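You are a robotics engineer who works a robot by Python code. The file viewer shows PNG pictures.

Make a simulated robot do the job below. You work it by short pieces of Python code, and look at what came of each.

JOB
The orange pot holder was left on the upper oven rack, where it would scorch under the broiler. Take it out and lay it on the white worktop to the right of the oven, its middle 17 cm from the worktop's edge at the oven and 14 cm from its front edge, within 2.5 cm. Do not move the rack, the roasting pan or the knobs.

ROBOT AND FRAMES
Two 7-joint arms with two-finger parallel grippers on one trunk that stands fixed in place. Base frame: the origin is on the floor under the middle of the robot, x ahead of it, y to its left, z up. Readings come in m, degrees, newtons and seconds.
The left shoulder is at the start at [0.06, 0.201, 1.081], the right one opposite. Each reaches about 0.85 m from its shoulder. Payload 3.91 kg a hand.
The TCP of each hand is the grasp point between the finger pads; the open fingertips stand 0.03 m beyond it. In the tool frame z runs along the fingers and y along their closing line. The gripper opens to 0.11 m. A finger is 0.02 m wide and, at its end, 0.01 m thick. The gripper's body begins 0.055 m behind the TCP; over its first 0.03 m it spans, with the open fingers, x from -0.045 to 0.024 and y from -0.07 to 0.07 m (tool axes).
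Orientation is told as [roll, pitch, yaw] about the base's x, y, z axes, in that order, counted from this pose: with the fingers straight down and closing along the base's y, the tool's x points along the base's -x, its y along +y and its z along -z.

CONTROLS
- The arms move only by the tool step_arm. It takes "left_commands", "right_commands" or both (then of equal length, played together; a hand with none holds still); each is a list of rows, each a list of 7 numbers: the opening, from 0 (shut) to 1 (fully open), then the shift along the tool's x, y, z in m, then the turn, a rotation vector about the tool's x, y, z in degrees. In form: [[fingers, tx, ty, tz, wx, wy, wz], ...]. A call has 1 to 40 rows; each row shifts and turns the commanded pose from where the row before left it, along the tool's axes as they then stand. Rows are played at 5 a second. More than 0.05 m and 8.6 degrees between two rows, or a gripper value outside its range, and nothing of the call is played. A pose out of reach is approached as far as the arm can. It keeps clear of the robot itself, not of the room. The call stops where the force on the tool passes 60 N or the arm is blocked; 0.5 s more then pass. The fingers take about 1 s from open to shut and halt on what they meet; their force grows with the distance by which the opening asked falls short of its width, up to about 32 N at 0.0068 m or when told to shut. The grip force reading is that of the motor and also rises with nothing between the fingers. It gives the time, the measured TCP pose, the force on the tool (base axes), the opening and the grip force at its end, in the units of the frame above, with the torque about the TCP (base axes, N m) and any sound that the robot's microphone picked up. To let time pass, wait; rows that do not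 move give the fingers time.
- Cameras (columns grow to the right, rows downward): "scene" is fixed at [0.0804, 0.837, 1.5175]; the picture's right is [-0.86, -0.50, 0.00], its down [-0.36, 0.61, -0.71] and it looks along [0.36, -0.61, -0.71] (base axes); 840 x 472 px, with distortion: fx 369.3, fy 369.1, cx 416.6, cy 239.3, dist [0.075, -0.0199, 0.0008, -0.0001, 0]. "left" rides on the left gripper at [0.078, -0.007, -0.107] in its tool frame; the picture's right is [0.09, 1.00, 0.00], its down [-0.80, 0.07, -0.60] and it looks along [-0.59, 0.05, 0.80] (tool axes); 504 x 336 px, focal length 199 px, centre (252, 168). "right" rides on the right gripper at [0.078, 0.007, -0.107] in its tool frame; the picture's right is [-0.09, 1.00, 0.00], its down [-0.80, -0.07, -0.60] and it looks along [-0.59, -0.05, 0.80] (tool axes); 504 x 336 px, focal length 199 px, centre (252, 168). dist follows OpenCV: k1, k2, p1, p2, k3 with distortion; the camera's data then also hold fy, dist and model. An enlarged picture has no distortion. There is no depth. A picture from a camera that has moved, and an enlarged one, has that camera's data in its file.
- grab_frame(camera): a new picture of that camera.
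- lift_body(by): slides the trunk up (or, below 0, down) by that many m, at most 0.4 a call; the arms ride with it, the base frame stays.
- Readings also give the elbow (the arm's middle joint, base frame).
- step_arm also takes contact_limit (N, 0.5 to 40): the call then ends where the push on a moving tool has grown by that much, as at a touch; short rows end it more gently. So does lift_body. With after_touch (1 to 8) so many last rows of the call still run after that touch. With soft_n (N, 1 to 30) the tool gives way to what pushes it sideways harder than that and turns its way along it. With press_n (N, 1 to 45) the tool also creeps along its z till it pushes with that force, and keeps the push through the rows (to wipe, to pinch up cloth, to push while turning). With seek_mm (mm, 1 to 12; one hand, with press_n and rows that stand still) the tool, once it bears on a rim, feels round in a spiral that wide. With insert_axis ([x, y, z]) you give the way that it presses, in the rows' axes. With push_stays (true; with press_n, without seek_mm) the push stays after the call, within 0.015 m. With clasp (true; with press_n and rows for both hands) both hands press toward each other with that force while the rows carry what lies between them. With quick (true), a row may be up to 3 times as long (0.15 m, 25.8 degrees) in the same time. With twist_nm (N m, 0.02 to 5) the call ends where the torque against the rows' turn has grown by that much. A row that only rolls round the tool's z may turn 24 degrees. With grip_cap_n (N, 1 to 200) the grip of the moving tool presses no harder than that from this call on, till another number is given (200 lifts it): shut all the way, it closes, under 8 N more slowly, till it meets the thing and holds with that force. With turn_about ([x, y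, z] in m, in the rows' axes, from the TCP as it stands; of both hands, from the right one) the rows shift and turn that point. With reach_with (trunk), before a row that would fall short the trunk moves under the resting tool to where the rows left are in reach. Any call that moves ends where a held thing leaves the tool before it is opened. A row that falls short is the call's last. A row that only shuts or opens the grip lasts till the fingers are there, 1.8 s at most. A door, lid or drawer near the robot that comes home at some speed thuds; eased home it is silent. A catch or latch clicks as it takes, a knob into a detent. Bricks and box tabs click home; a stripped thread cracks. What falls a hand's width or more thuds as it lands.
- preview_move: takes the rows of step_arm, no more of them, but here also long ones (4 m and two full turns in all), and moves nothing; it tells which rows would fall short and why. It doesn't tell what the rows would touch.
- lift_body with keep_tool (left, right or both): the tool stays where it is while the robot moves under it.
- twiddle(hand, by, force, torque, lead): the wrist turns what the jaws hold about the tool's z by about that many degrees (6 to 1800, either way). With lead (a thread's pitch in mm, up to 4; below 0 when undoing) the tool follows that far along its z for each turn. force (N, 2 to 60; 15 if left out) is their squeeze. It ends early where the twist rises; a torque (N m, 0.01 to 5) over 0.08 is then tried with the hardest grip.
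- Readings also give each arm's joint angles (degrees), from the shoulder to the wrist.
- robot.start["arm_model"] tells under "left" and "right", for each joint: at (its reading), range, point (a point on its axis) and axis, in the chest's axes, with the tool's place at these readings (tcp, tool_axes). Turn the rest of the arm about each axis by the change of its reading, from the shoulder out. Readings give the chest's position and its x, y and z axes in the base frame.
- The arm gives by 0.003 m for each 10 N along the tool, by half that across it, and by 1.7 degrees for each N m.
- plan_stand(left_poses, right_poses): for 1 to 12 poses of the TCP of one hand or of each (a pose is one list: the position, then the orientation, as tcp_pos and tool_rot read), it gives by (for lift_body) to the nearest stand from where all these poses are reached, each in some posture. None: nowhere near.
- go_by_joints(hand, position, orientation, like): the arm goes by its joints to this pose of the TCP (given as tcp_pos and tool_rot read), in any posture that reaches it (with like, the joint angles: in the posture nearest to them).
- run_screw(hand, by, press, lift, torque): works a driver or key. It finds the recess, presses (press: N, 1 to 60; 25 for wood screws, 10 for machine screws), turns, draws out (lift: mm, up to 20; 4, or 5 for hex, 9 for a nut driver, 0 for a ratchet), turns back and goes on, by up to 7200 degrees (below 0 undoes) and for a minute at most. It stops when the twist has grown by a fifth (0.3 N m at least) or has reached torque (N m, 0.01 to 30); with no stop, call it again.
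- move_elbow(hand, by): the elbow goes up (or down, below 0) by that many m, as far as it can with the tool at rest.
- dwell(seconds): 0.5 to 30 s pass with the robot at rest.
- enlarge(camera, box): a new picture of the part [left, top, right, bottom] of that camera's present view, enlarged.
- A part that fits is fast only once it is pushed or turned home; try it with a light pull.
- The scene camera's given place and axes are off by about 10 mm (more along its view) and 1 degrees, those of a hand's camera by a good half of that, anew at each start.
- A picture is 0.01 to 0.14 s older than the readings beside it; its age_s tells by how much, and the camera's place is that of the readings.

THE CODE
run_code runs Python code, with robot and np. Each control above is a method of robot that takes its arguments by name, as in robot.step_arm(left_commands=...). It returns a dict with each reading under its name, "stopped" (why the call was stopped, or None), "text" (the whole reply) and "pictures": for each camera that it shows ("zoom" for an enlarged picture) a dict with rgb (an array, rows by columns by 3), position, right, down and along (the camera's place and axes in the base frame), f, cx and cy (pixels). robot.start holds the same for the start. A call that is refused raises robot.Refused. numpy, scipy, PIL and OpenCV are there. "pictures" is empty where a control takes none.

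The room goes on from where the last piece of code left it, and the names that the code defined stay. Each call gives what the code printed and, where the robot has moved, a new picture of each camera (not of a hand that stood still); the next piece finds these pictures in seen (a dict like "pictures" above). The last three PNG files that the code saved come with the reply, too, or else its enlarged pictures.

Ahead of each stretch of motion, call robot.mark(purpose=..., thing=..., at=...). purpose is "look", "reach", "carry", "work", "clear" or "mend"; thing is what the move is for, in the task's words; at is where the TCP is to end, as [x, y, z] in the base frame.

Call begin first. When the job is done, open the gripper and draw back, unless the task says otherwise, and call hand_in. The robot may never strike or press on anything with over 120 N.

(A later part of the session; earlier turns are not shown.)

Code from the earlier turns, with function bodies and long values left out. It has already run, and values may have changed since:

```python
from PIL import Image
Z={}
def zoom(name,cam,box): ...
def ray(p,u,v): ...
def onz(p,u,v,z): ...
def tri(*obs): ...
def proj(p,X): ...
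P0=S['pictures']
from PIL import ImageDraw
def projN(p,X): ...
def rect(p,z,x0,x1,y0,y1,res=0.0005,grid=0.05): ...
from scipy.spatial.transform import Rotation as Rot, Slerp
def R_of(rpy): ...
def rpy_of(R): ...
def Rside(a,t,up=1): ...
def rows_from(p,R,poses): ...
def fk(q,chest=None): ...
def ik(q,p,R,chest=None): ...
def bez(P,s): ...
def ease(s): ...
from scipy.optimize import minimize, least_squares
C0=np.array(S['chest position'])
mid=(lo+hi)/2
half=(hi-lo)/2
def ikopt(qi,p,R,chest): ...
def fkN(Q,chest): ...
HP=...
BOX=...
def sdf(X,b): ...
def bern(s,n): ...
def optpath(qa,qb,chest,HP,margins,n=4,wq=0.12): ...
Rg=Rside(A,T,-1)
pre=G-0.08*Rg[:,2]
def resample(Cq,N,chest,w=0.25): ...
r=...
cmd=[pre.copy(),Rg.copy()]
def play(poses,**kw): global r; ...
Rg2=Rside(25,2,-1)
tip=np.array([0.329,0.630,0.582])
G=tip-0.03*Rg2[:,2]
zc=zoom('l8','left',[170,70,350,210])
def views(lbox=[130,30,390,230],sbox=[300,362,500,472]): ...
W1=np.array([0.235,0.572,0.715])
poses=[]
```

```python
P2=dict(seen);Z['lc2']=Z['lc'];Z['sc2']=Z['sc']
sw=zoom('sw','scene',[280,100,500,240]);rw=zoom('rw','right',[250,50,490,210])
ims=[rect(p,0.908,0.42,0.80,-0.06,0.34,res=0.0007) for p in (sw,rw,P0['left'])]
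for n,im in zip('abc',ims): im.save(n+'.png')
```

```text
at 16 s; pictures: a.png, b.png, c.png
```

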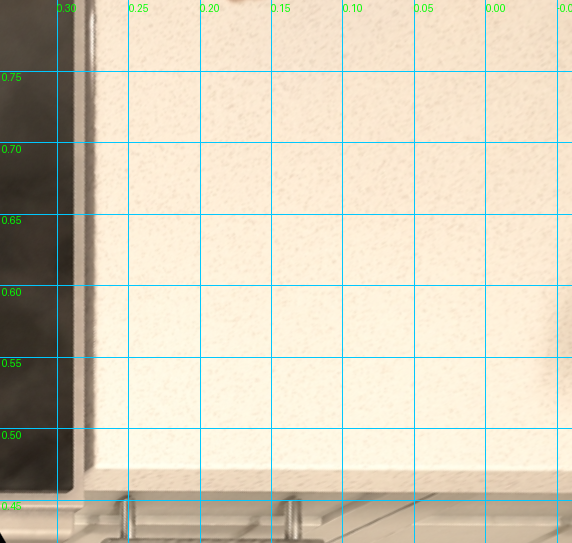

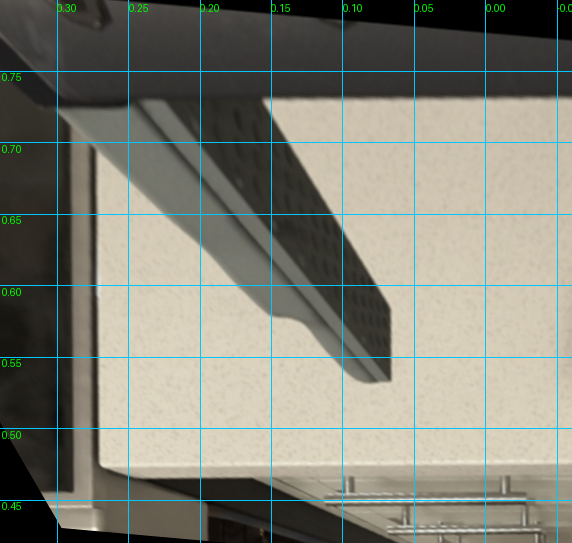

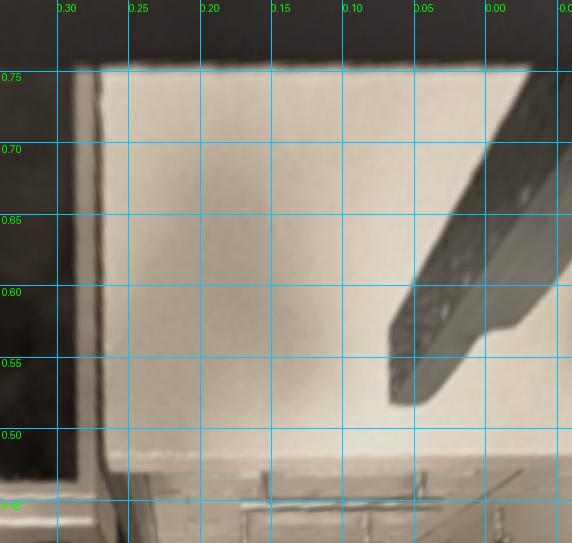

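```python
from scipy.spatial import Delaunay
import time
ea,eb=0.104,0.072
def mesh(h=0.016):
    th=np.linspace(0,2*np.pi,2000);L=np.r_[0,np.cumsum(np.hypot(np.diff(ea*np.cos(th)),np.diff(eb*np.sin(th))))]
    nb=int(L[-1]/h);t=np.interp(np.arange(nb)*L[-1]/nb,L,th)
    V=[np.c_[ea*np.cos(t),eb*np.sin(t)]]
    I=[((i+0.5*(j%2))*h,j*h*0.866) for i in range(-9,10) for j in range(-9,10)]
    I=np.array([v for v in I if (v[0]/(ea-0.55*h))**2+(v[1]/(eb-0.55*h))**2<1])
    V=np.vstack(V+[I]);return V,Delaunay(V).simplices,nb
V,F,nb=mesh();n=len(V)
E={}
for f in F:
    for k in range(3):E.setdefault(tuple(sorted((f[k],f[(k+1)%3]))),[]).append(f[(k+2)%3])
ED=np.array(list(E));L0=np.linalg.norm(V[ED[:,0]]-V[ED[:,1]],axis=1)
cr=lambda a,b:abs(a[0]*b[1]-a[1]*b[0])
KB=np.zeros((n,n));M=np.zeros(n)
for f in F:M[f]+=cr(V[f[1]]-V[f[0]],V[f[2]]-V[f[0]])/6
cot=lambda a,b:a@b/cr(a,b)
for (i,j),o in E.items():
    if len(o)==2:
        k,l=o;e0=V[j]-V[i];e1=V[k]-V[i];e2=V[l]-V[i];e3=V[k]-V[j];e4=V[l]-V[j]
        c1,c2,c3,c4=cot(e0,e1),cot(e0,e2),cot(-e0,e3),cot(-e0,e4)
        K=np.array([c3+c4,c1+c2,-c1-c3,-c2-c4]);ix=[i,j,k,l]
        KB[np.ix_(ix,ix)]+=np.outer(K,K)/((cr(e0,e1)+cr(e0,e2))/2)
import scipy.sparse as sp
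D=np.zeros((len(ED),n));D[np.arange(len(ED)),ED[:,0]]=1;D[np.arange(len(ED)),ED[:,1]]=-1;DT=sp.csr_matrix(D.T);D=sp.csr_matrix(D)
def local(off,rot):
    c,s=np.cos(np.radians(rot)),np.sin(np.radians(rot))
    return np.c_[c*V[:,0]+s*V[:,1]+off,np.zeros(n),-s*V[:,0]+c*V[:,1]+0.067]
def sim(X,Lc,path,B,mu=0.8,zf=0.912,dt=4e-4,held=True,damp=8):
    fix=(np.abs(Lc[:,0])<0.013)&(Lc[:,2]<0.031)&held
    X=X.copy();Vv=np.zeros_like(X);out=[]
    for (pa,Ra,_),(pb,Rb,T_) in zip(path,path[1:]):
        Xa=pa+Lc[fix]@Ra.T;Xb=pb+Lc[fix]@Rb.T;m=int(T_/dt)
        for k in range(m):
            d=D@X;l=np.sqrt((d*d).sum(1))
            Fo=-DT@(d*(300*(l-L0)/l)[:,None])-B*(KB@X)
            Vv+=dt*(Fo/M[:,None]-damp*Vv);Vv[:,2]-=9.81*dt
            pen=np.maximum(0,(zf-X[:,2])/dt-Vv[:,2])
            Vv[:,2]+=pen;vt=np.hypot(Vv[:,0],Vv[:,1])+1e-12
            Vv[:,:2]*=np.maximum(0,1-mu*pen/vt)[:,None]
            X+=dt*Vv;X[fix]=Xa+(Xb-Xa)*(k+1)/m;Vv[fix]=0
        out.append(X.copy())
    return out
pc=np.array(r['left_tcp_pos']);Rc=R_of(r['left_tool_rot'])
def overlay(cam,Xs,scale=1,cols=[(0,255,0),(0,255,255),(0,0,255),(255,255,255)]):
    im=Image.fromarray(np.asarray(cam['rgb']).astype(np.uint8));im=im.resize((im.width*scale,im.height*scale),Image.LANCZOS);d=ImageDraw.Draw(im)
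    for X,c in zip(Xs,cols):
        L=[tuple(proj(cam,x)*scale) for x in X[:nb]];d.line(L+L[:1],fill=c)
    return im
t0=time.time();Xs=[]
Lc=local(0.0,5)
for B in (1e-4,3e-4,6e-4):
    X=sim(pc+Lc@Rc.T,Lc,[(pc,Rc,0),(pc,Rc,1.5)],B,zf=0,damp=15)[-1];Xs.append(X);print(B,(X-pc).min(0))
print(n,time.time()-t0)
overlay(Z['sc2'],Xs).save('a.png');overlay(Z['lc2'],Xs,2).transpose(Image.ROTATE_270).save('b.png')
```

```text
0.0001 [-0.03665286 -0.03984024 -0.1152558 ]
0.0003 [-0.04230164 -0.07251289 -0.10740224]
0.0006 [-0.03070194 -0.08171979 -0.10762021]
117 0.6182565689086914
at 16 s; pictures: a.png, b.png
```

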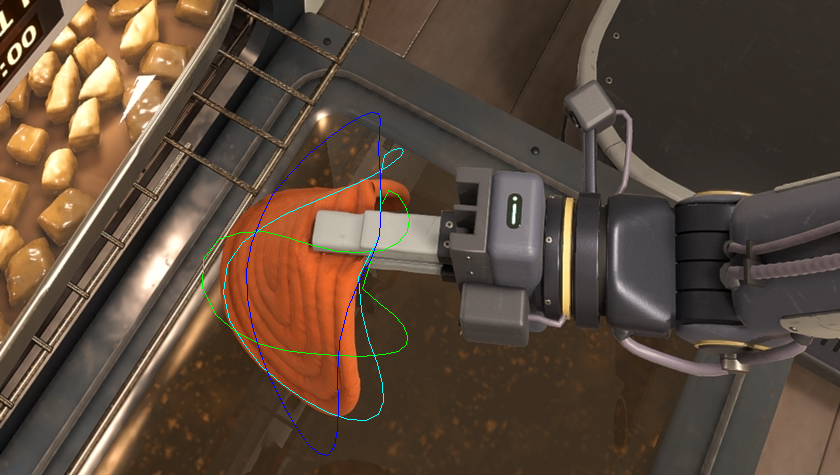

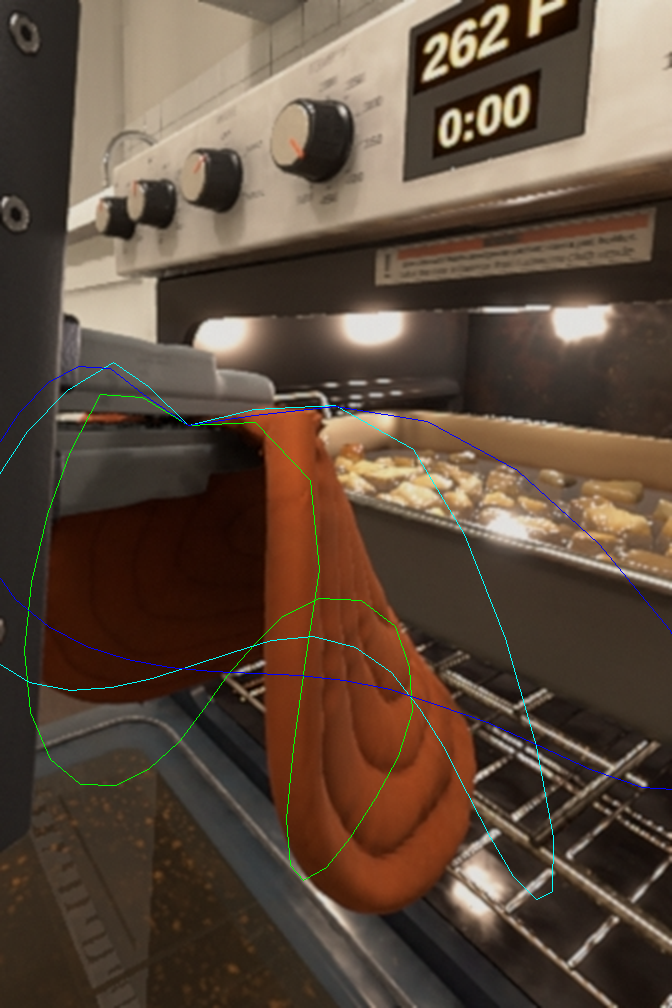

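```python
TG=np.array([0.614,0.100]);ZT=0.909
def laypath(a,T0,T1,drag,side,h0=0.125,N=12,hm=0.03):
    f=np.array([np.cos(np.radians(a)),np.sin(np.radians(a)),0]);l=np.array([-f[1],f[0],0]);up=np.array([0,0,1.])
    end=np.r_[TG,ZT+0.014]-0.034*f
    dv=drag*f-side*l
    out=[]
    for i in range(N+1):
        s=ease(i/N);R=Rside(a,T0+(T1-T0)*s**1.5,-1)
        tp=bez([end+dv+h0*up,end+0.5*dv+hm*up,end],s)
        out.append((tp-0.03*R[:,2],R,0.2))
    return out
def score(X):
    N_=np.cross(X[F[:,1]]-X[F[:,0]],X[F[:,2]]-X[F[:,0]]);A_=np.linalg.norm(N_,axis=1)
    return round(float(A_[N_[:,2]<0].sum()/A_.sum()),2),((M@X/M.sum())[:2]-TG).round(3).tolist()
for T0 in (42,55,70):
  for drag,side in ((0.08,0),(0.13,0),(0.13,0.04),(0.17,0.03)):
    res=[]
    for B in (1.2e-4,2e-4,3e-4):
        path=laypath(-15,T0,42,drag,side);pa,Ra,_=path[0];Rb=Rside(-15,8,-1)
        X=sim(pa+Lc@Rb.T,Lc,[(pa,Rb,0),(pa,Rb,1.),(pa,Ra,1.),(pa,Ra,.5)],B,zf=0,damp=15)[-1]
        for mu in (0.5,1.0):
            Xe=sim(X,Lc,path+[path[-1]],B,mu=mu)[-1];res.append(score(Xe))
    print(T0,drag,side,[x[0] for x in res],res[2][1],res[3][1],'low',round(X[:,2].min()-ZT,3))
```

```text
42 0.08 0 [0.0, 0.0, 0.0, 0.0, 0.0, 0.26] [0.002, -0.0] [0.002, -0.001] low 0.038
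42 0.13 0 [0.0, 0.0, 0.0, 0.0, 0.0, 0.51] [0.002, -0.0] [0.002, -0.001] low 0.038
42 0.13 0.04 [0.08, 0.0, 0.0, 0.0, 0.0, 0.0] [0.001, -0.001] [0.002, -0.002] low 0.038
42 0.17 0.03 [0.0, 0.03, 0.0, 0.0, 0.0, 0.0] [0.001, -0.001] [0.002, -0.001] low 0.038
55 0.08 0 [0.08, 0.3, 0.0, 0.11, 0.0, 0.24] [0.002, -0.001] [0.002, 0.01] low 0.039
55 0.13 0 [0.0, 0.07, 0.0, 0.09, 0.0, 0.11] [0.002, -0.0] [0.005, 0.012] low 0.039
55 0.13 0.04 [0.09, 0.17, 0.0, 0.0, 0.0, 0.0] [0.001, -0.001] [0.002, -0.001] low 0.039
55 0.17 0.03 [0.0, 0.16, 0.0, 0.0, 0.0, 0.0] [0.001, -0.001] [0.002, -0.001] low 0.039
70 0.08 0 [0.0, 0.25, 0.0, 0.07, 0.0, 0.0] [0.002, -0.001] [0.0, 0.015] low 0.036
70 0.13 0 [0.0, 0.21, 0.0, 0.07, 0.0, 0.0] [0.002, -0.0] [0.006, 0.007] low 0.036
70 0.13 0.04 [0.0, 0.18, 0.0, 0.0, 0.0, 0.0] [0.001, -0.001] [0.002, -0.002] low 0.036
70 0.17 0.03 [0.0, 0.09, 0.0, 0.0, 0.0, 0.0] [0.001, -0.001] [0.002, -0.001] low 0.036
at 16 s; pictures: none, as the robot has not moved
```

```python
qa=np.array(r['left_joint angles'],float)
HP2=np.vstack([HP[2:],[[0,0.09,0.06],[0.06,0.09,0.0],[-0.07,0.09,0.02],[0,0.06,0.11],[0,0,0.04]]])
for a in (0,-15,-30):
    path=laypath(a,42,42,0.13,0.035)
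    qb,e=ikopt([10,45,20,90,60,-40,30],path[0][0],path[0][1],C0)
    qc,e2=ik(qb,path[-1][0],path[-1][1]);print(a,qb.round(0),round(e,4),qc.round(0),round(e2,4),path[0][0].round(3),fk(qb)[2][[3,5]].round(2).tolist())
AP=-15
path=laypath(AP,42,42,0.13,0.035)
def carry(N=26):
    out=[]
    for i in range(1,N+1):
        s=ease(i/N)
        out.append((0,bez([W1,[0.235,0.54,1.06],[0.38,0.36,1.16],path[0][0]],s),Rside(22+(AP-22)*s,8+34*s,-1)))
    return out
poses=carry()
q=qa
for g,p,R in poses+[(0,p,R) for p,R,_ in path[2::2]]:
    q,e=ik(q,p,R);_,_,pts,_=fk(q);X=p+HP2@R.T
    print(p.round(3),q.round(0),round(e,4),'el',pts[3].round(2),'wr',pts[5].round(2),round(min(sdf(X,b).min() for b in BOX),3))
rows=rows_from(cmd[0],cmd[1],poses+[(0,p,R) for p,R,_ in path[1:]])
print(np.linalg.norm(np.array(rows)[:,1:4],axis=1).max(),robot.preview_move(left_commands=rows)['text'])
```

```text
0 [  5.  53.  44.  77.  84. -52. -23.] 0.0 [ 12.  49.  35. 113.  54. -50.  19.] 0.0001 [0.688 0.065 1.068] [[0.33, 0.29, 1.26], [0.54, 0.06, 1.21]]
-15 [ 13.  55.  55.  80.  85. -47. -39.] 0.0 [ 29.  51.  47. 114.  50. -40.  -2.] 0.0001 [0.676 0.047 1.068] [[0.33, 0.32, 1.24], [0.53, 0.09, 1.21]]
-30 [ 20.  59.  65.  81.  91. -46. -60.] 0.0 [ 42.  56.  59. 110.  65. -30. -37.] 0.0 [0.66  0.033 1.068] [[0.33, 0.35, 1.21], [0.53, 0.11, 1.21]]
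[0.235 0.57  0.737] [117.  77.  32.  98. -91. -57.  78.] 0.0 el [-0.09  0.5   1.05] wr [0.05 0.5  0.77] 0.012
[0.236 0.567 0.762] [118.  73.  33. 102. -90. -56.  78.] 0.0 el [-0.09  0.5   1.08] wr [0.05 0.5  0.8 ] 0.027
[0.238 0.562 0.79 ] [119.  68.  34. 107. -89. -55.  78.] 0.0 el [-0.09  0.5   1.11] wr [0.05 0.5  0.83] 0.052
[0.24  0.556 0.819] [120.  62.  35. 112. -87. -53.  79.] 0.0 el [-0.09  0.5   1.14] wr [0.05 0.49 0.86] 0.068
[0.244 0.549 0.849] [121.  56.  37. 116. -86. -52.  81.] 0.0 el [-0.09  0.49  1.17] wr [0.05 0.49 0.9 ] 0.061
[0.25 0.54 0.88] [122.  49.  39. 121. -85. -51.  83.] 0.0 el [-0.08  0.48  1.21] wr [0.06 0.49 0.93] 0.057
[0.257 0.528 0.91 ] [123.  42.  42. 125. -84. -50.  86.] 0.0 el [-0.06  0.47  1.25] wr [0.07 0.48 0.97] 0.051
[0.266 0.515 0.94 ] [124.  35.  44. 128. -83. -49.  90.] 0.0 el [-0.05  0.45  1.29] wr [0.07 0.47 1.  ] 0.043
[0.277 0.5   0.968] [125.  27.  48. 131. -82. -49.  95.] 0.0001 el [-0.03  0.42  1.32] wr [0.09 0.46 1.03] 0.034
[0.291 0.482 0.993] [126.  18.  51. 134. -81. -49. 101.] 0.0001 el [-0.    0.39  1.35] wr [0.1  0.45 1.06] 0.023
[0.307 0.462 1.017] [127.   8.  55. 136. -80. -51. 108.] 0.0 el [0.03 0.35 1.38] wr [0.12 0.44 1.09] 0.009
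[0.324 0.439 1.038] [127.  -3.  57. 137. -79. -54. 116.] 0.0 el [0.07 0.31 1.4 ] wr [0.14 0.42 1.12] 0.019
[0.345 0.415 1.055] [124. -13.  58. 138. -77. -56. 124.] 0.0 el [0.1  0.25 1.41] wr [0.16 0.4  1.14] 0.035
[0.367 0.389 1.07 ] [120. -22.  58. 138. -76. -57. 132.] 0.0 el [0.12 0.2  1.41] wr [0.18 0.38 1.16] 0.045
[0.391 0.36  1.082] [115. -29.  60. 137. -76. -55. 140.] 0.0001 el [0.13 0.17 1.41] wr [0.21 0.36 1.18] 0.054
[0.416 0.331 1.091] [111. -33.  64. 135. -75. -51. 147.] 0.0 el [0.13 0.14 1.4 ] wr [0.24 0.34 1.19] 0.063
[0.443 0.3   1.097] [109. -37.  69. 132. -75. -47. 154.] 0.0 el [0.13 0.11 1.4 ] wr [0.27 0.31 1.2 ] 0.068
[0.471 0.269 1.1  ] [109. -40.  75. 128. -75. -43. 161.] 0.0001 el [0.13 0.1  1.39] wr [0.3  0.28 1.21] 0.07
[0.5   0.237 1.1  ] [109. -42.  82. 123. -76. -39. 168.] 0.0001 el [0.13 0.09 1.39] wr [0.33 0.26 1.22] 0.069
[0.529 0.205 1.099] [112. -38.  93. 118. -80. -29. 172.] 0.0008 el [0.14 0.11 1.39] wr [0.36 0.23 1.22] 0.066
[0.557 0.174 1.096] [121. -30. 114. 112. -90. -15. 172.] 0.0312 el [0.15 0.16 1.4 ] wr [0.4  0.2  1.22] 0.062
[0.585 0.144 1.091] [119. -44. 108. 106. -90. -25. 172.] 0.0851 el [0.17 0.09 1.38] wr [0.43 0.18 1.22] 0.056
[0.611 0.116 1.086] [120. -53. 104.  99. -90. -31. 172.] 0.1286 el [0.19 0.05 1.35] wr [0.46 0.15 1.22] 0.05
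[0.635 0.09  1.08 ] [121. -61. 102.  92. -90. -36. 172.] 0.1662 el [0.21 0.02 1.32] wr [0.48 0.13 1.21] 0.043
[0.657 0.067 1.074] [122. -67. 100.  86. -90. -40. 172.] 0.1991 el [ 0.23 -0.    1.29] wr [0.51 0.11 1.21] 0.036
[0.676 0.047 1.068] [124. -72.  98.  80. -90. -42. 172.] 0.2274 el [ 0.24 -0.01  1.27] wr [0.53 0.09 1.2 ] 0.03
[0.662 0.055 1.046] [125. -67. 106.  85. -90. -35. 172.] 0.1882 el [0.24 0.01 1.29] wr [0.51 0.09 1.18] 0.008
[0.642 0.067 1.017] [129. -56. 124.  92. -89. -20. 172.] 0.1153 el [0.24 0.06 1.33] wr [0.49 0.1  1.16] -0.021
[0.618 0.081 0.989] [129. -55. 125.  99. -71. -21. 172.] 0.0221 el [0.23 0.06 1.33] wr [0.47 0.11 1.13] -0.049
[0.594 0.095 0.967] [129. -58. 122. 106. -59. -27. 162.] 0.0001 el [0.24 0.05 1.32] wr [0.45 0.13 1.1 ] -0.072
[0.574 0.106 0.951] [128. -60. 119. 110. -52. -32. 156.] 0.0 el [0.24 0.04 1.32] wr [0.43 0.15 1.09] -0.087
[0.56  0.115 0.943] [128. -61. 118. 114. -49. -35. 153.] 0.0 el [0.24 0.04 1.31] wr [0.41 0.15 1.08] -0.095
0.04280323263836519 every row is in reach
at 16 s; pictures: scene
```

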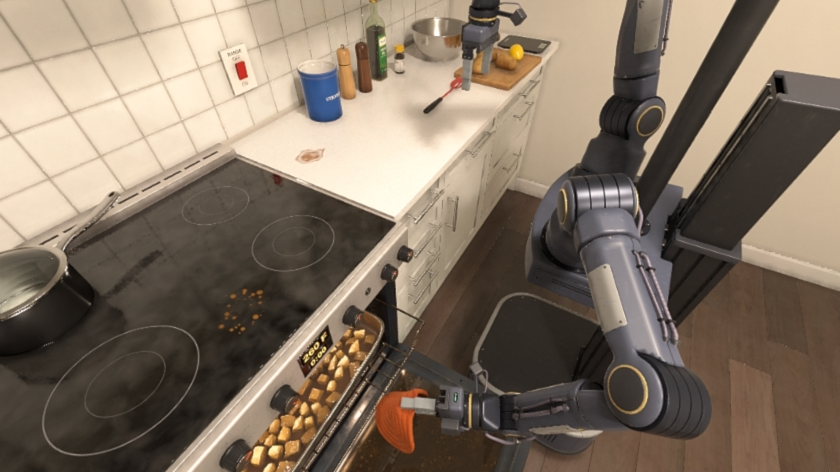

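```python
qb,e=ikopt([10,45,20,90,60,-40,30],path[0][0],path[0][1],C0)
BOX_=list(BOX)
BOX[:]=[([0.40,0.27,0.76],[1.2,1.1,0.875]),([0.43,0.27,0],[1.2,1.1,0.915]),([0.47,-1,0],[1.2,0.27,0.91]),([-0.15,-0.3,0.75],[0.16,0.28,1.1])]
Cq=optpath(qa,qb,C0,HP2,[0.07,0.07,0.04,0.10],wq=0.10)
u,Q,p,R,pts=resample(Cq,26,C0)
poses=[(0,p[i],R[i]) for i in range(len(u))];poses[-1]=(0,path[0][0],path[0][1])
q=qa
for i,(g,p_,R_) in enumerate(poses):
    q,e=ik(q,p_,R_);X=p_+HP2@R_.T
    print(p_.round(3),rpy_of(R_).round(0),Q[i].round(0),q.round(0),round(min(sdf(X,b).min() for b in BOX),3))
rows=rows_from(cmd[0],cmd[1],poses+[(0,p,R) for p,R,_ in path[1:]])
print(np.linalg.norm(np.array(rows)[:,1:4],axis=1).max(),robot.preview_move(left_commands=rows)['text'])
```

```text
[0.249 0.566 0.722] [-78.  -0. 112.] [114.  78.  31.  98. -85. -56.  74.] [116.  79.  33.  98. -86. -54.  74.] 0.093
[0.262 0.561 0.728] [-73.  -1. 113.] [111.  73.  30. 103. -76. -52.  69.] [115.  76.  35. 103. -78. -48.  68.] 0.087
[0.275 0.557 0.738] [-67.  -2. 114.] [108.  68.  30. 108. -64. -49.  63.] [113.  72.  36. 108. -65. -43.  59.] 0.085
[0.286 0.552 0.753] [-61.  -4. 115.] [104.  62.  30. 113. -49. -46.  55.] [110.  66.  37. 113. -48. -41.  49.] 0.087
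[0.295 0.547 0.774] [-55.  -6. 118.] [100.  56.  32. 119. -31. -43.  46.] [104.  58.  36. 119. -30. -42.  41.] 0.078
[0.302 0.539 0.8  ] [-49.  -8. 120.] [ 97.  49.  36. 124. -11. -42.  35.] [ 96.  49.  35. 124. -12. -43.  37.] 0.074
[0.308 0.527 0.829] [-43. -10. 123.] [ 94.  43.  41. 128.  11. -43.  24.] [ 87.  40.  32. 128.   7. -42.  33.] 0.068
[0.312 0.509 0.858] [-38. -13. 126.] [ 90.  37.  47. 130.  34. -45.  13.] [ 76.  31.  29. 130.  27. -40.  27.] 0.069
[0.317 0.482 0.886] [-32. -15. 127.] [ 87.  32.  53. 131.  56. -48.   2.] [ 64.  23.  25. 131.  51. -37.  15.] 0.069
[0.323 0.449 0.911] [-26. -16. 126.] [ 83.  28.  59. 131.  75. -53.  -7.] [ 54.  17.  24. 131.  77. -37.  -2.] 0.069
[0.33  0.411 0.934] [-20. -15. 123.] [ 79.  25.  65. 130.  91. -57. -15.] [ 48.  14.  27. 130.  98. -41. -16.] 0.068
[0.34  0.372 0.956] [-15. -14. 120.] [ 75.  23.  69. 128. 103. -61. -21.] [ 44.  12.  31. 128. 113. -47. -26.] 0.071
[0.352 0.333 0.978] [-11. -12. 115.] [ 69.  23.  72. 125. 112. -65. -25.] [ 41.  11.  36. 125. 123. -52. -33.] 0.079
[0.366 0.296 1.001] [ -9. -10. 111.] [ 63.  23.  74. 122. 119. -69. -29.] [ 38.  11.  40. 122. 130. -56. -38.] 0.076
[0.385 0.261 1.023] [ -9.  -7. 106.] [ 57.  24.  75. 118. 122. -71. -31.] [ 34.  12.  44. 118. 134. -60. -41.] 0.067
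[0.41  0.229 1.043] [-11.  -5. 101.] [ 50.  26.  74. 114. 123. -73. -32.] [ 31.  15.  46. 114. 135. -62. -42.] 0.069
[0.44  0.201 1.059] [-14.  -3.  98.] [ 42.  29.  72. 109. 120. -73. -33.] [ 27.  18.  48. 109. 132. -62. -41.] 0.068
[0.472 0.176 1.069] [-18.  -2.  95.] [ 36.  33.  70. 105. 116. -72. -33.] [ 23.  22.  48. 105. 128. -61. -40.] 0.041
[0.505 0.153 1.075] [-23.  -1.  92.] [ 30.  36.  67. 101. 111. -70. -33.] [ 19.  27.  47. 101. 123. -60. -39.] 0.041
[0.537 0.132 1.078] [-27.  -0.  90.] [ 25.  39.  64.  97. 106. -68. -33.] [ 15.  31.  46.  97. 117. -58. -37.] 0.043
[0.567 0.113 1.079] [-32.   0.  87.] [ 22.  42.  62.  94. 102. -65. -33.] [ 12.  35.  45.  94. 112. -55. -36.] 0.044
[0.594 0.095 1.079] [-36.   0.  85.] [ 18.  45.  60.  91.  97. -61. -34.] [ 10.  38.  44.  91. 108. -52. -36.] 0.044
[0.619 0.079 1.077] [-39.   0.  82.] [ 16.  48.  58.  88.  93. -58. -35.] [  8.  41.  42.  88. 103. -49. -36.] 0.044
[0.641 0.065 1.074] [-43.   0.  80.] [ 14.  51.  56.  85.  90. -54. -36.] [  7.  44.  42.  85. 100. -45. -37.] 0.043
[0.66  0.055 1.071] [-46.   0.  77.] [ 13.  53.  55.  82.  87. -51. -37.] [  6.  47.  41.  82.  97. -42. -38.] 0.041
[0.676 0.047 1.068] [-48.   0.  75.] [ 13.  55.  55.  80.  85. -47. -39.] [  6.  49.  41.  80.  94. -39. -39.] 0.04
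0.04635331930507221 every row is in reach
at 16 s; pictures: scene
```

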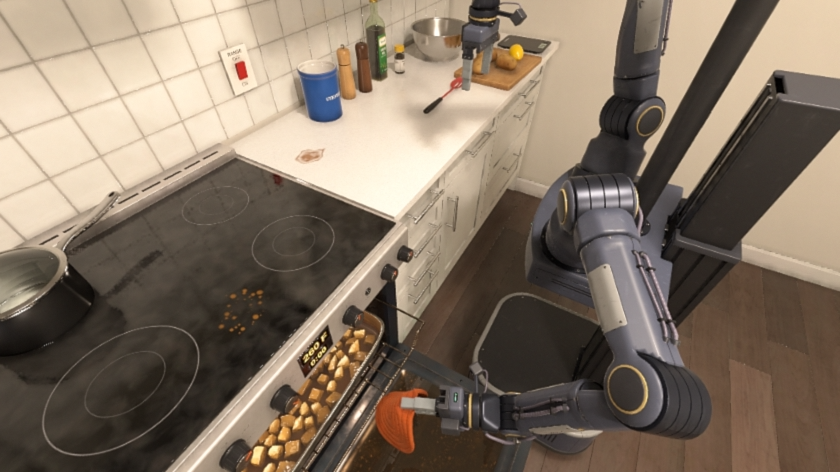

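```python
def sm(s): s=min(1,max(0,s));return 3*s*s-2*s**3
def carry(c1,c2,st,N=27):
    out=[]
    for i in range(1,N+1):
        s=ease(i/N)
        out.append((0,bez([W1,c1,c2,path[0][0]],s),Rside(22+(AP-22)*s,8+34*ease(min(1,s/st)),-1)))
    return out
for c1,c2,st in [([0.27,0.52,0.98],[0.33,0.27,1.14],0.45),([0.26,0.56,1.0],[0.38,0.38,1.16],0.45)]:
    poses=carry(c1,c2,st);q=qa;print()
    for i,(g,p_,R_) in enumerate(poses):
        q,e=ik(q,p_,R_);X=np.vstack([p_+HP2@R_.T,p_+[0.03,0,-0.125]])
        if i%2==0:print(p_.round(3),rpy_of(R_).round(0),q.round(0),fk(q)[2][5].round(2),round(min(sdf(X,b).min() for b in BOX),3))
    rows=rows_from(cmd[0],cmd[1],poses+[(0,p,R) for p,R,_ in path[1:]])
    print(np.linalg.norm(np.array(rows)[:,1:4],axis=1).max(),robot.preview_move(left_commands=rows)['text'])
```

```text
[0.237 0.569 0.731] [-81.   0. 111.] [117.  78.  32.  97. -91. -57.  78.] [0.05 0.5  0.76] 0.1
[0.243 0.558 0.771] [-78.   0. 109.] [118.  70.  33. 106. -87. -53.  76.] [0.05 0.49 0.81] 0.097
[0.252 0.54  0.818] [-73.   0. 107.] [119.  59.  36. 116. -82. -48.  76.] [0.06 0.48 0.88] 0.072
[0.263 0.514 0.869] [-66.   0. 104.] [119.  45.  40. 126. -76. -42.  78.] [0.08 0.47 0.95] 0.063
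[0.279 0.479 0.92 ] [-58.   0. 101.] [119.  28.  46. 134. -71. -35.  86.] [0.11 0.45 1.03] 0.059
[0.301 0.437 0.967] [-51.   0.  98.] [120.   7.  56. 139. -76. -31. 108.] [0.14 0.42 1.1 ] 0.05
[0.33  0.387 1.009] [-48.   0.  94.] [117. -16.  59. 140. -84. -39. 134.] [0.18 0.38 1.15] 0.032
[0.367 0.332 1.042] [-48.  -0.  91.] [107. -30.  59. 140. -86. -41. 152.] [0.21 0.33 1.18] 0.023
[0.412 0.275 1.066] [-48.   0.  88.] [101. -38.  67. 135. -88. -38. 167.] [0.26 0.28 1.2 ] 0.026
[0.464 0.218 1.08 ] [-48.   0.  84.] [101. -40.  81. 127. -90. -31. 172.] [0.31 0.23 1.22] 0.045
[0.52  0.165 1.085] [-48.   0.  81.] [107. -48.  91. 117. -90. -33. 172.] [0.37 0.19 1.22] 0.05
[0.577 0.117 1.083] [-48.   0.  79.] [113. -57.  96. 105. -90. -36. 172.] [0.43 0.15 1.22] 0.048
[0.631 0.077 1.076] [-48.   0.  77.] [119. -65.  99.  92. -90. -40. 172.] [0.48 0.11 1.21] 0.041
[0.676 0.047 1.068] [-48.   0.  75.] [124. -72.  98.  80. -90. -42. 172.] [0.53 0.09 1.2 ] 0.033
0.03913369332314648 left hand would fall short: row 18, 19, 20, 21, 23 (row 18: joint 7 at its end (1 is at the shoulder); short by 0.009 m and 0.0 degrees; another posture of the arm reaches the last pose; with reach_with the robot looks for a place from which the rows are in reach)

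[0.237 0.571 0.732] [-81.   0. 111.] [117.  78.  32.  97. -91. -57.  78.] [0.05 0.5  0.76] 0.101
[0.242 0.567 0.775] [-78.   0. 109.] [118.  69.  34. 105. -88. -53.  78.] [0.05 0.5  0.82] 0.095
[0.251 0.558 0.825] [-73.   0. 107.] [118.  57.  36. 114. -84. -48.  80.] [0.06 0.5  0.89] 0.07
[0.265 0.542 0.879] [-66.   0. 104.] [118.  42.  40. 122. -80. -41.  87.] [0.08 0.5  0.96] 0.061
[0.284 0.517 0.932] [-58.   0. 101.] [118.  25.  45. 127. -82. -34. 101.] [0.11 0.48 1.04] 0.055
[0.311 0.484 0.981] [-51.   0.  98.] [116.   8.  51. 129. -92. -31. 125.] [0.15 0.46 1.11] 0.041
[0.344 0.442 1.024] [-48.   0.  94.] [113.  -7.  55. 130. -99. -34. 146.] [0.19 0.43 1.16] 0.034
[0.385 0.391 1.057] [-48.  -0.  91.] [ 108.  -18.   59.  129. -100.  -35.  158.] [0.23 0.39 1.19] 0.022
[0.432 0.333 1.079] [-48.   0.  88.] [ 106.  -24.   69.  126. -101.  -32.  170.] [0.28 0.34 1.22] 0.039
[0.483 0.271 1.091] [-48.   0.  84.] [113. -45.  77. 121. -90. -46. 172.] [0.33 0.29 1.23] 0.051
[0.537 0.207 1.094] [-48.   0.  81.] [114. -50.  87. 113. -90. -42. 172.] [0.39 0.23 1.23] 0.059
[0.59  0.146 1.089] [-48.   0.  79.] [117. -57.  95. 102. -90. -40. 172.] [0.44 0.18 1.23] 0.054
[0.637 0.091 1.079] [-48.   0.  77.] [121. -65.  98.  91. -90. -41. 172.] [0.49 0.13 1.22] 0.044
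[0.676 0.047 1.068] [-48.   0.  75.] [124. -72.  98.  80. -90. -42. 172.] [0.53 0.09 1.2 ] 0.033
0.041680863736825086 left hand would fall short: row 18, 19, 20, 21, 22, 23, 24, 25, 26, 35, 36, 37, 38, 39 (row 18: joint 7 at its end (1 is at the shoulder); short by 0.004 m and 0.0 degrees; another posture of the arm reaches the last pose; with reach_with the robot looks for a place from which the rows are in reach)
at 16 s; pictures: scene
```

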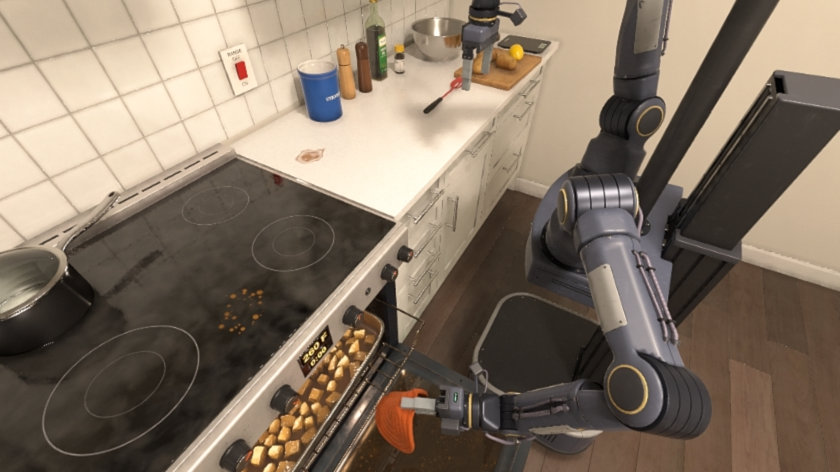

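```python
def optpath2(qa,qb,chest,HP,margins,n=4,wq=0.1,wr=0.4,wn=0.3):
    s=np.linspace(0,1,25);B=bern(s,n)
    def ctrl(x): return np.vstack([qa,x.reshape(n-1,7),qb])
    def f(x):
        Q=B@ctrl(x);p,R,pts=fkN(Q,chest)
        X=np.concatenate([p[:,None]+np.einsum('nij,kj->nki',R,HP),p[:,None]+np.array([[0.03,0,-0.125],[0.06,0,-0.09]])],1)
        w=Rot.from_matrix(np.swapaxes(R[:-1],1,2)@R[1:]).as_rotvec()
        pen=[3*np.maximum(0,m-sdf(X,b)).ravel() for b,m in zip(BOX,margins)]
        lim=0.01*np.maximum(0,np.abs(Q-mid)-(half-12)).ravel()
        return np.concatenate([np.diff(p,axis=0).ravel(),wr*w.ravel(),wq*np.radians(np.diff(Q,axis=0)).ravel(),lim,0.1*R[:,2,0]]+pen)
    x0=Cq[1:-1].ravel()
    return ctrl(least_squares(f,x0,max_nfev=80).x)
cands={}
qb2,_=ik([6,49,41,80,94,-39,-39],path[0][0],path[0][1])
for wr in (0.3,0.45,0.7):
    C2=optpath2(qa,qb2,C0,HP2,[0.055,0.055,0.03,0.08],wr=wr)
    u,Q,p,R,pts=resample(C2,27,C0,w=0.3)
    poses=[(0,p[i],R[i]) for i in range(len(u))];poses[-1]=(0,path[0][0],path[0][1]);cands[wr]=poses
    q=qa;print(wr)
    for i,(g,p_,R_) in enumerate(poses):
        q,e=ik(q,p_,R_);X=p_+HP2@R_.T
        if i%2==0:print(p_.round(3),rpy_of(R_).round(0),Q[i].round(0),q.round(0),pts[i,5].round(2),round(min(sdf(X,b).min() for b in BOX),3))
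    rows=rows_from(cmd[0],cmd[1],poses+[(0,p,R) for p,R,_ in path[1:]])
    print(np.linalg.norm(np.array(rows)[:,1:4],axis=1).max(),robot.preview_move(left_commands=rows)['text'])
```

```text
0.3
[0.231 0.564 0.738] [-83.   0. 111.] [117.  77.  30.  98. -91. -61.  78.] [118.  78.  32.  98. -92. -59.  78.] [0.04 0.49 0.76] 0.104
[0.224 0.554 0.79 ] [-84.  -0. 110.] [117.  68.  27. 106. -88. -66.  77.] [122.  71.  33. 106. -92. -60.  77.] [0.03 0.48 0.81] 0.089
[0.226 0.549 0.856] [-87.  -0. 111.] [117.  58.  27. 116. -84. -70.  77.] [125.  63.  37. 116. -89. -61.  77.] [0.03 0.48 0.87] 0.074
[0.245 0.54  0.929] [-91.  -0. 112.] [117.  47.  31. 125. -78. -73.  78.] [128.  54.  44. 125. -82. -62.  75.] [0.05 0.46 0.93] 0.053
[0.282 0.518 1.001] [-95.  -0. 111.] [117.  37.  39. 133. -69. -74.  77.] [128.  45.  54. 133. -71. -63.  73.] [0.09 0.44 0.98] 0.054
[0.338 0.476 1.059] [-96.  -1. 108.] [113.  28.  51. 138. -55. -71.  75.] [123.  36.  64. 138. -55. -63.  69.] [0.14 0.41 1.04] 0.066
[0.401 0.418 1.092] [-94.  -1. 104.] [104.  21.  63. 141. -36. -64.  69.] [110.  27.  71. 141. -35. -60.  63.] [0.2  0.37 1.08] 0.087
[0.46  0.355 1.105] [-87.  -2. 100.] [ 87.  20.  68. 138. -12. -54.  57.] [ 89.  22.  71. 138. -11. -53.  54.] [0.26 0.32 1.11] 0.097
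[0.51  0.293 1.103] [-79.  -2.  95.] [ 68.  22.  66. 131.  11. -45.  41.] [ 67.  21.  65. 131.  11. -44.  42.] [0.31 0.28 1.14] 0.088
[0.55  0.233 1.095] [-70.  -1.  89.] [ 50.  26.  60. 123.  32. -38.  24.] [ 48.  25.  56. 123.  30. -37.  27.] [0.36 0.24 1.16] 0.079
[0.586 0.175 1.085] [-63.  -1.  83.] [ 34.  32.  52. 113.  50. -35.   7.] [ 31.  30.  47. 113.  49. -33.  10.] [0.4  0.19 1.18] 0.067
[0.62  0.122 1.077] [-57.  -1.  79.] [ 21.  38.  46. 102.  67. -34. -10.] [ 18.  36.  40. 102.  67. -31.  -8.] [0.45 0.15 1.19] 0.057
[0.651 0.078 1.071] [-52.  -1.  76.] [ 12.  44.  42.  91.  82. -36. -26.] [ 10.  43.  38.  91.  83. -34. -25.] [0.49 0.11 1.2 ] 0.046
[0.676 0.047 1.068] [-48.   0.  75.] [  6.  50.  41.  80.  94. -39. -39.] [  6.  49.  40.  80.  95. -39. -39.] [0.53 0.09 1.21] 0.04
0.04631940889161857 every row is in reach
0.45
[0.23  0.568 0.738] [-83.   0. 111.] [116.  77.  29.  97. -90. -62.  78.] [118.  78.  32.  97. -92. -59.  78.] [0.04 0.49 0.76] 0.105
[0.22  0.564 0.789] [-82.   0. 110.] [113.  65.  22. 105. -86. -68.  80.] [121.  69.  33. 105. -92. -59.  80.] [0.03 0.49 0.82] 0.097
[0.218 0.561 0.854] [-81.  -0. 110.] [109.  51.  16. 115. -81. -73.  84.] [125.  57.  36. 115. -89. -57.  82.] [0.03 0.49 0.89] 0.088
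[0.236 0.551 0.926] [-80.  -1. 109.] [102.  35.  12. 124. -75. -75.  89.] [127.  44.  42. 124. -82. -56.  84.] [0.05 0.48 0.96] 0.072
[0.275 0.525 0.996] [-80.  -1. 109.] [ 93.  20.  10. 132. -69. -72.  94.] [129.  28.  51. 132. -72. -55.  88.] [0.08 0.46 1.03] 0.054
[0.326 0.48  1.052] [-80.  -2. 106.] [ 81.   6.  12. 138. -59. -64.  98.] [128.  11.  62. 138. -59. -56.  93.] [0.13 0.42 1.09] 0.06
[0.385 0.421 1.089] [-79.  -2. 104.] [ 66.  -3.  18. 141. -42. -50.  96.] [122.  -8.  70. 141. -45. -55. 103.] [0.19 0.37 1.13] 0.074
[0.442 0.355 1.102] [-75.  -3.  99.] [ 52.  -2.  26. 138. -18. -37.  81.] [115. -19.  80. 138. -33. -45. 107.] [0.25 0.32 1.15] 0.084
[0.492 0.29  1.1  ] [-70.  -2.  93.] [ 41.   6.  32. 132.   6. -29.  59.] [117. -24.  95. 132. -29. -36. 112.] [0.3  0.28 1.17] 0.08
[0.537 0.227 1.092] [-66.  -1.  87.] [ 32.  16.  36. 123.  30. -27.  35.] [122. -29. 109. 123. -31. -27. 119.] [0.35 0.24 1.18] 0.075
[0.58  0.17  1.082] [-61.  -1.  82.] [ 24.  26.  39. 113.  51. -28.  11.] [129. -33. 123. 113. -36. -18. 127.] [0.4  0.19 1.18] 0.064
[0.618 0.121 1.07 ] [-56.  -0.  79.] [ 17.  36.  40. 102.  70. -31. -10.] [129. -43. 124. 102. -68. -15. 165.] [0.45 0.15 1.19] 0.048
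[0.65  0.079 1.064] [-51.  -0.  77.] [ 11.  44.  41.  90.  84. -35. -27.] [125. -58. 112.  91. -90. -28. 172.] [0.5  0.12 1.19] 0.038
[0.676 0.047 1.068] [-48.   0.  75.] [  6.  50.  41.  80.  94. -39. -39.] [124. -72.  98.  80. -90. -42. 172.] [0.53 0.09 1.21] 0.04
0.04554176263377756 every row is in reach
0.7
[0.243 0.556 0.726] [-80.  -0. 113.] [116.  79.  31.  99. -86. -58.  73.] [117.  80.  33.  99. -87. -56.  73.] [0.06 0.48 0.76] 0.096
[0.259 0.525 0.751] [-75.  -1. 116.] [115.  74.  32. 112. -70. -56.  58.] [118.  77.  36. 112. -72. -51.  56.] [0.08 0.44 0.8 ] 0.09
[0.275 0.505 0.791] [-68.  -3. 122.] [115.  70.  39. 126. -45. -56.  37.] [116.  71.  40. 126. -45. -55.  36.] [0.12 0.4  0.87] 0.089
[0.287 0.495 0.847] [-60.  -7. 127.] [117.  67.  57. 137. -12. -60.  13.] [109.  58.  47. 137. -15. -62.  27.] [0.15 0.38 0.95] 0.071
[0.294 0.487 0.92 ] [-52.  -9. 129.] [120.  66.  86. 143.  27. -67. -11.] [107.  33.  61. 143.  15. -53.  28.] [0.18 0.37 1.04] 0.079
[0.31  0.461 0.999] [-47.  -9. 123.] [118.  63. 112. 141.  60. -75. -28.] [111.  -9.  62. 141.  -5. -20.  75.] [0.2  0.36 1.14] 0.067
[0.344 0.415 1.059] [-46.  -6. 114.] [109.  59. 124. 137.  76. -79. -33.] [ 66. -17.  29. 137. -30.   0. 101.] [0.22 0.34 1.2 ] 0.062
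[0.393 0.358 1.095] [-47.  -4. 105.] [ 96.  54. 124. 131.  82. -79. -32.] [ 51. -16.  30. 131. -29.  10. 103.] [0.25 0.31 1.24] 0.061
[0.449 0.293 1.111] [-47.  -2.  97.] [ 79.  48. 114. 124.  83. -75. -30.] [ 64. -10.  56. 124. -37.  14. 116.] [0.3  0.27 1.25] 0.077
[0.503 0.228 1.112] [-47.  -1.  91.] [ 61.  44.  98. 117.  82. -69. -27.] [129.  -8. 133. 117. -54.  18. 135.] [0.35 0.22 1.25] 0.083
[0.556 0.169 1.103] [-47.  -1.  86.] [ 43.  42.  80. 108.  82. -61. -27.] [129. -23. 133. 108. -21.  12. 108.] [0.41 0.18 1.24] 0.074
[0.605 0.12  1.09 ] [-47.  -1.  82.] [ 27.  43.  63.  98.  84. -52. -29.] [129. -36. 132.  98.  22.  13.  71.] [0.46 0.14 1.23] 0.061
[0.646 0.079 1.077] [-47.  -1.  78.] [ 14.  46.  50.  88.  89. -45. -34.] [129. -49. 125.  88.  53.  20.  48.] [0.5  0.11 1.22] 0.049
[0.676 0.047 1.068] [-48.   0.  75.] [  6.  50.  41.  80.  94. -39. -39.] [129. -58. 119.  80.  68.  27.  41.] [0.53 0.09 1.21] 0.04
0.04332262574662046 every row is in reach
at 16 s; pictures: scene
```

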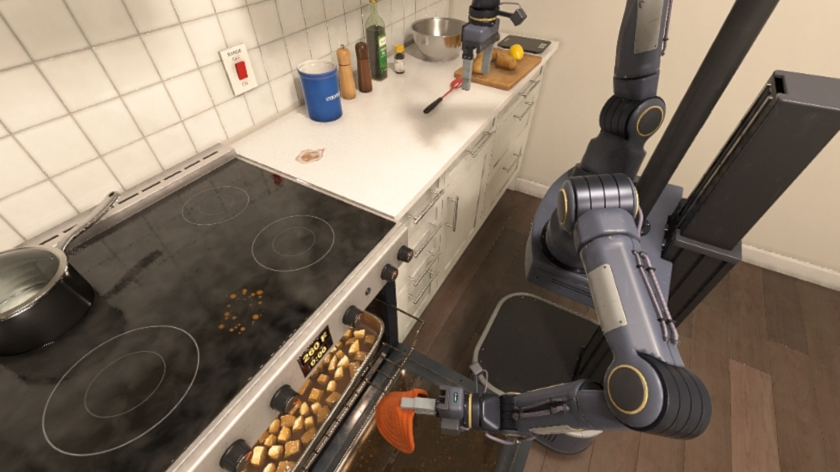

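```python
robot.mark(purpose='carry',thing='orange pot holder',at=[float(v) for v in path[-1][0]])
play(cands[0.3])
views(lbox=[160,0,480,230],sbox=[270,70,490,230])
```

```text
t: 22.4
left_tcp_pos: [0.6763, 0.0447, 1.0701]
left_tool_rot: [-48.1, 0.2, 74.9]
left_force: [-0.3, -0.3, -0.3]
left_ft_torque: [-0.07, 0.0, -0.02]
left_grip_width: 0.002
left_grasp_force: 20.5
left_joint angles: [2.8, 47.4, 34.9, 80.0, 98.1, -35.8, -39.0]
left_elbow: [0.3101, 0.2958, 1.2919]
left joints allow a turn about the tool's z of: [130.0, -250.0]
trunk travel left (down, up): [-0.525, 0.065]
chest position: [0.0025, -0.0002, 1.0807]
chest axes: [[1.0, 0.0, -0.0021], [0.0, 1.0, -0.0002], [0.0021, 0.0002, 1.0]]
aim [0.6761 0.0471 1.0681] [-48.   0.  75.] stopped None
at 23 s; pictures: scene, left, c.png, b.png
```

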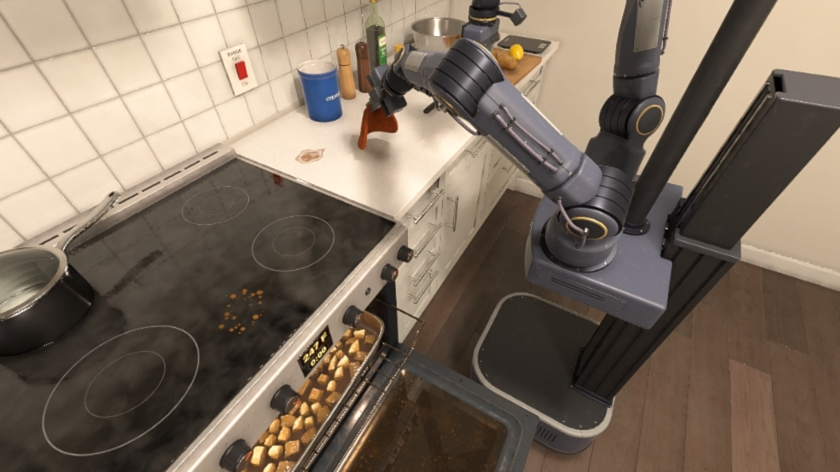

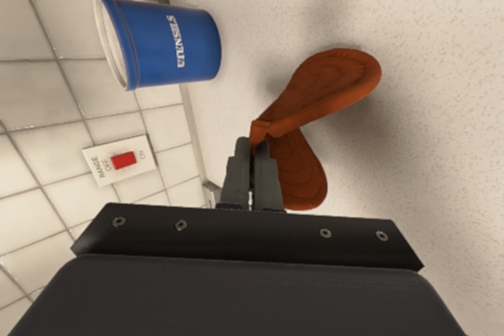

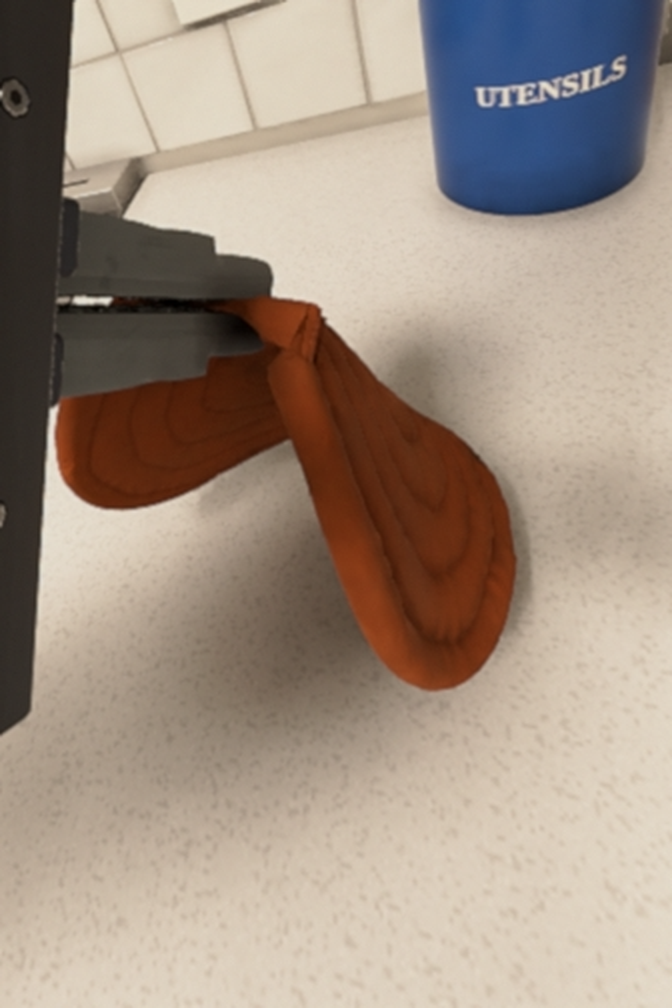

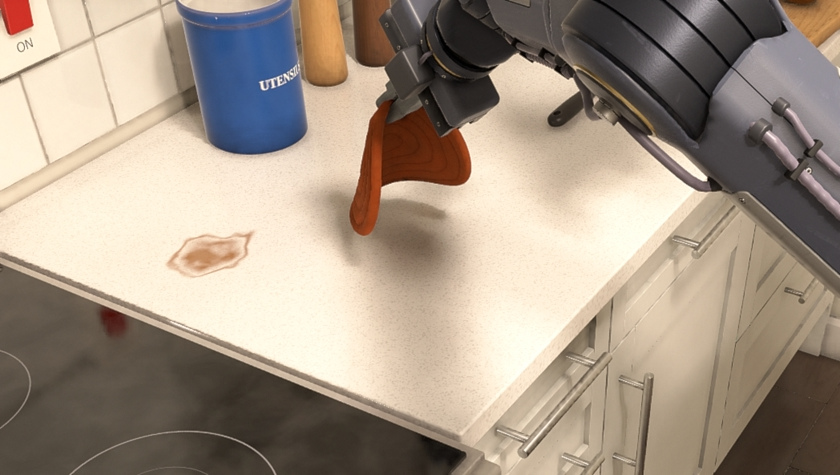

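```python
P3=dict(seen);Z['lc3']=Z['lc'];Z['sc3']=Z['sc']
pc=np.array(r['left_tcp_pos']);Rc=R_of(r['left_tool_rot'])
def unrot(u_,v_): return v_/2,(672-u_)/2
print('left wing',tri((Z['sc3'],366,230),(Z['lc3'],*unrot(85,495))))
print('right wing',tri((Z['sc3'],466,175),(Z['lc3'],*unrot(440,675))))
print('tip',pc+0.03*Rc[:,2])
def circ(Pts):
    Pts=np.array(Pts)[:,:2];s=np.linalg.lstsq(np.c_[2*Pts,np.ones(len(Pts))],(Pts**2).sum(1),rcond=None)[0];rr=np.sqrt(s[2]+s[0]**2+s[1]**2)
    return s[:2].round(4),round(rr,4),np.round(np.linalg.norm(Pts-s[:2],axis=1)-rr,4)
for z in (0.9,0.91,0.92):
    a=[onz(Z['sc3'],u_,v_,z) for u_,v_ in [(209,144),(225,152),(250,154),(280,149),(300,139),(307,128)]]
    b=[onz(Z['lc3'],*unrot(u_,v_),z) for u_,v_ in [(442,192),(470,208),(520,214),(575,205),(620,186),(642,165)]]
    print(z,circ(a+b))
Xs=[];Rb=Rside(-15,0,-1)
for B,off,rot in ((2e-4,0,5),(2e-4,0.005,10),(1.6e-4,0.005,0)):
    L_=local(off,rot);Xs.append(sim(pc+L_@Rb.T,L_,[(pc,Rb,0),(pc,Rb,1.),(pc,Rc,1.),(pc,Rc,.5)],B,zf=0,damp=15)[-1])
overlay(Z['sc3'],Xs).save('a.png');overlay(Z['lc3'],Xs,2).transpose(Image.ROTATE_270).save('b.png')
```

```text
left wing (array([0.6778, 0.1264, 0.9661]), [0.0088, 0.0088])
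right wing (array([6.411e-01, 8.000e-04, 9.674e-01]), [0.0019, 0.0019])
tip [0.69784015 0.03881558 1.05006515]
0.9 (array([ 0.9793, -0.0647]), np.float64(0.0544), array([ 0.0027,  0.0035,  0.0033,  0.0049,  0.0069,  0.0074,  0.0016,
       -0.0084, -0.0145, -0.0139, -0.0052,  0.0053]))
0.91 (array([ 0.9674, -0.0558]), np.float64(0.0562), array([ 0.0044,  0.0069,  0.0068,  0.0068,  0.006 ,  0.0038, -0.0091,
       -0.0151, -0.0153, -0.0105, -0.0011,  0.0081]))
0.92 (array([ 0.9554, -0.0462]), np.float64(0.0585), array([ 0.0052,  0.0089,  0.0092,  0.008 ,  0.0052,  0.0005, -0.0206,
       -0.0215, -0.0153, -0.0071,  0.0029,  0.0111]))
at 23 s; pictures: a.png, b.png
```

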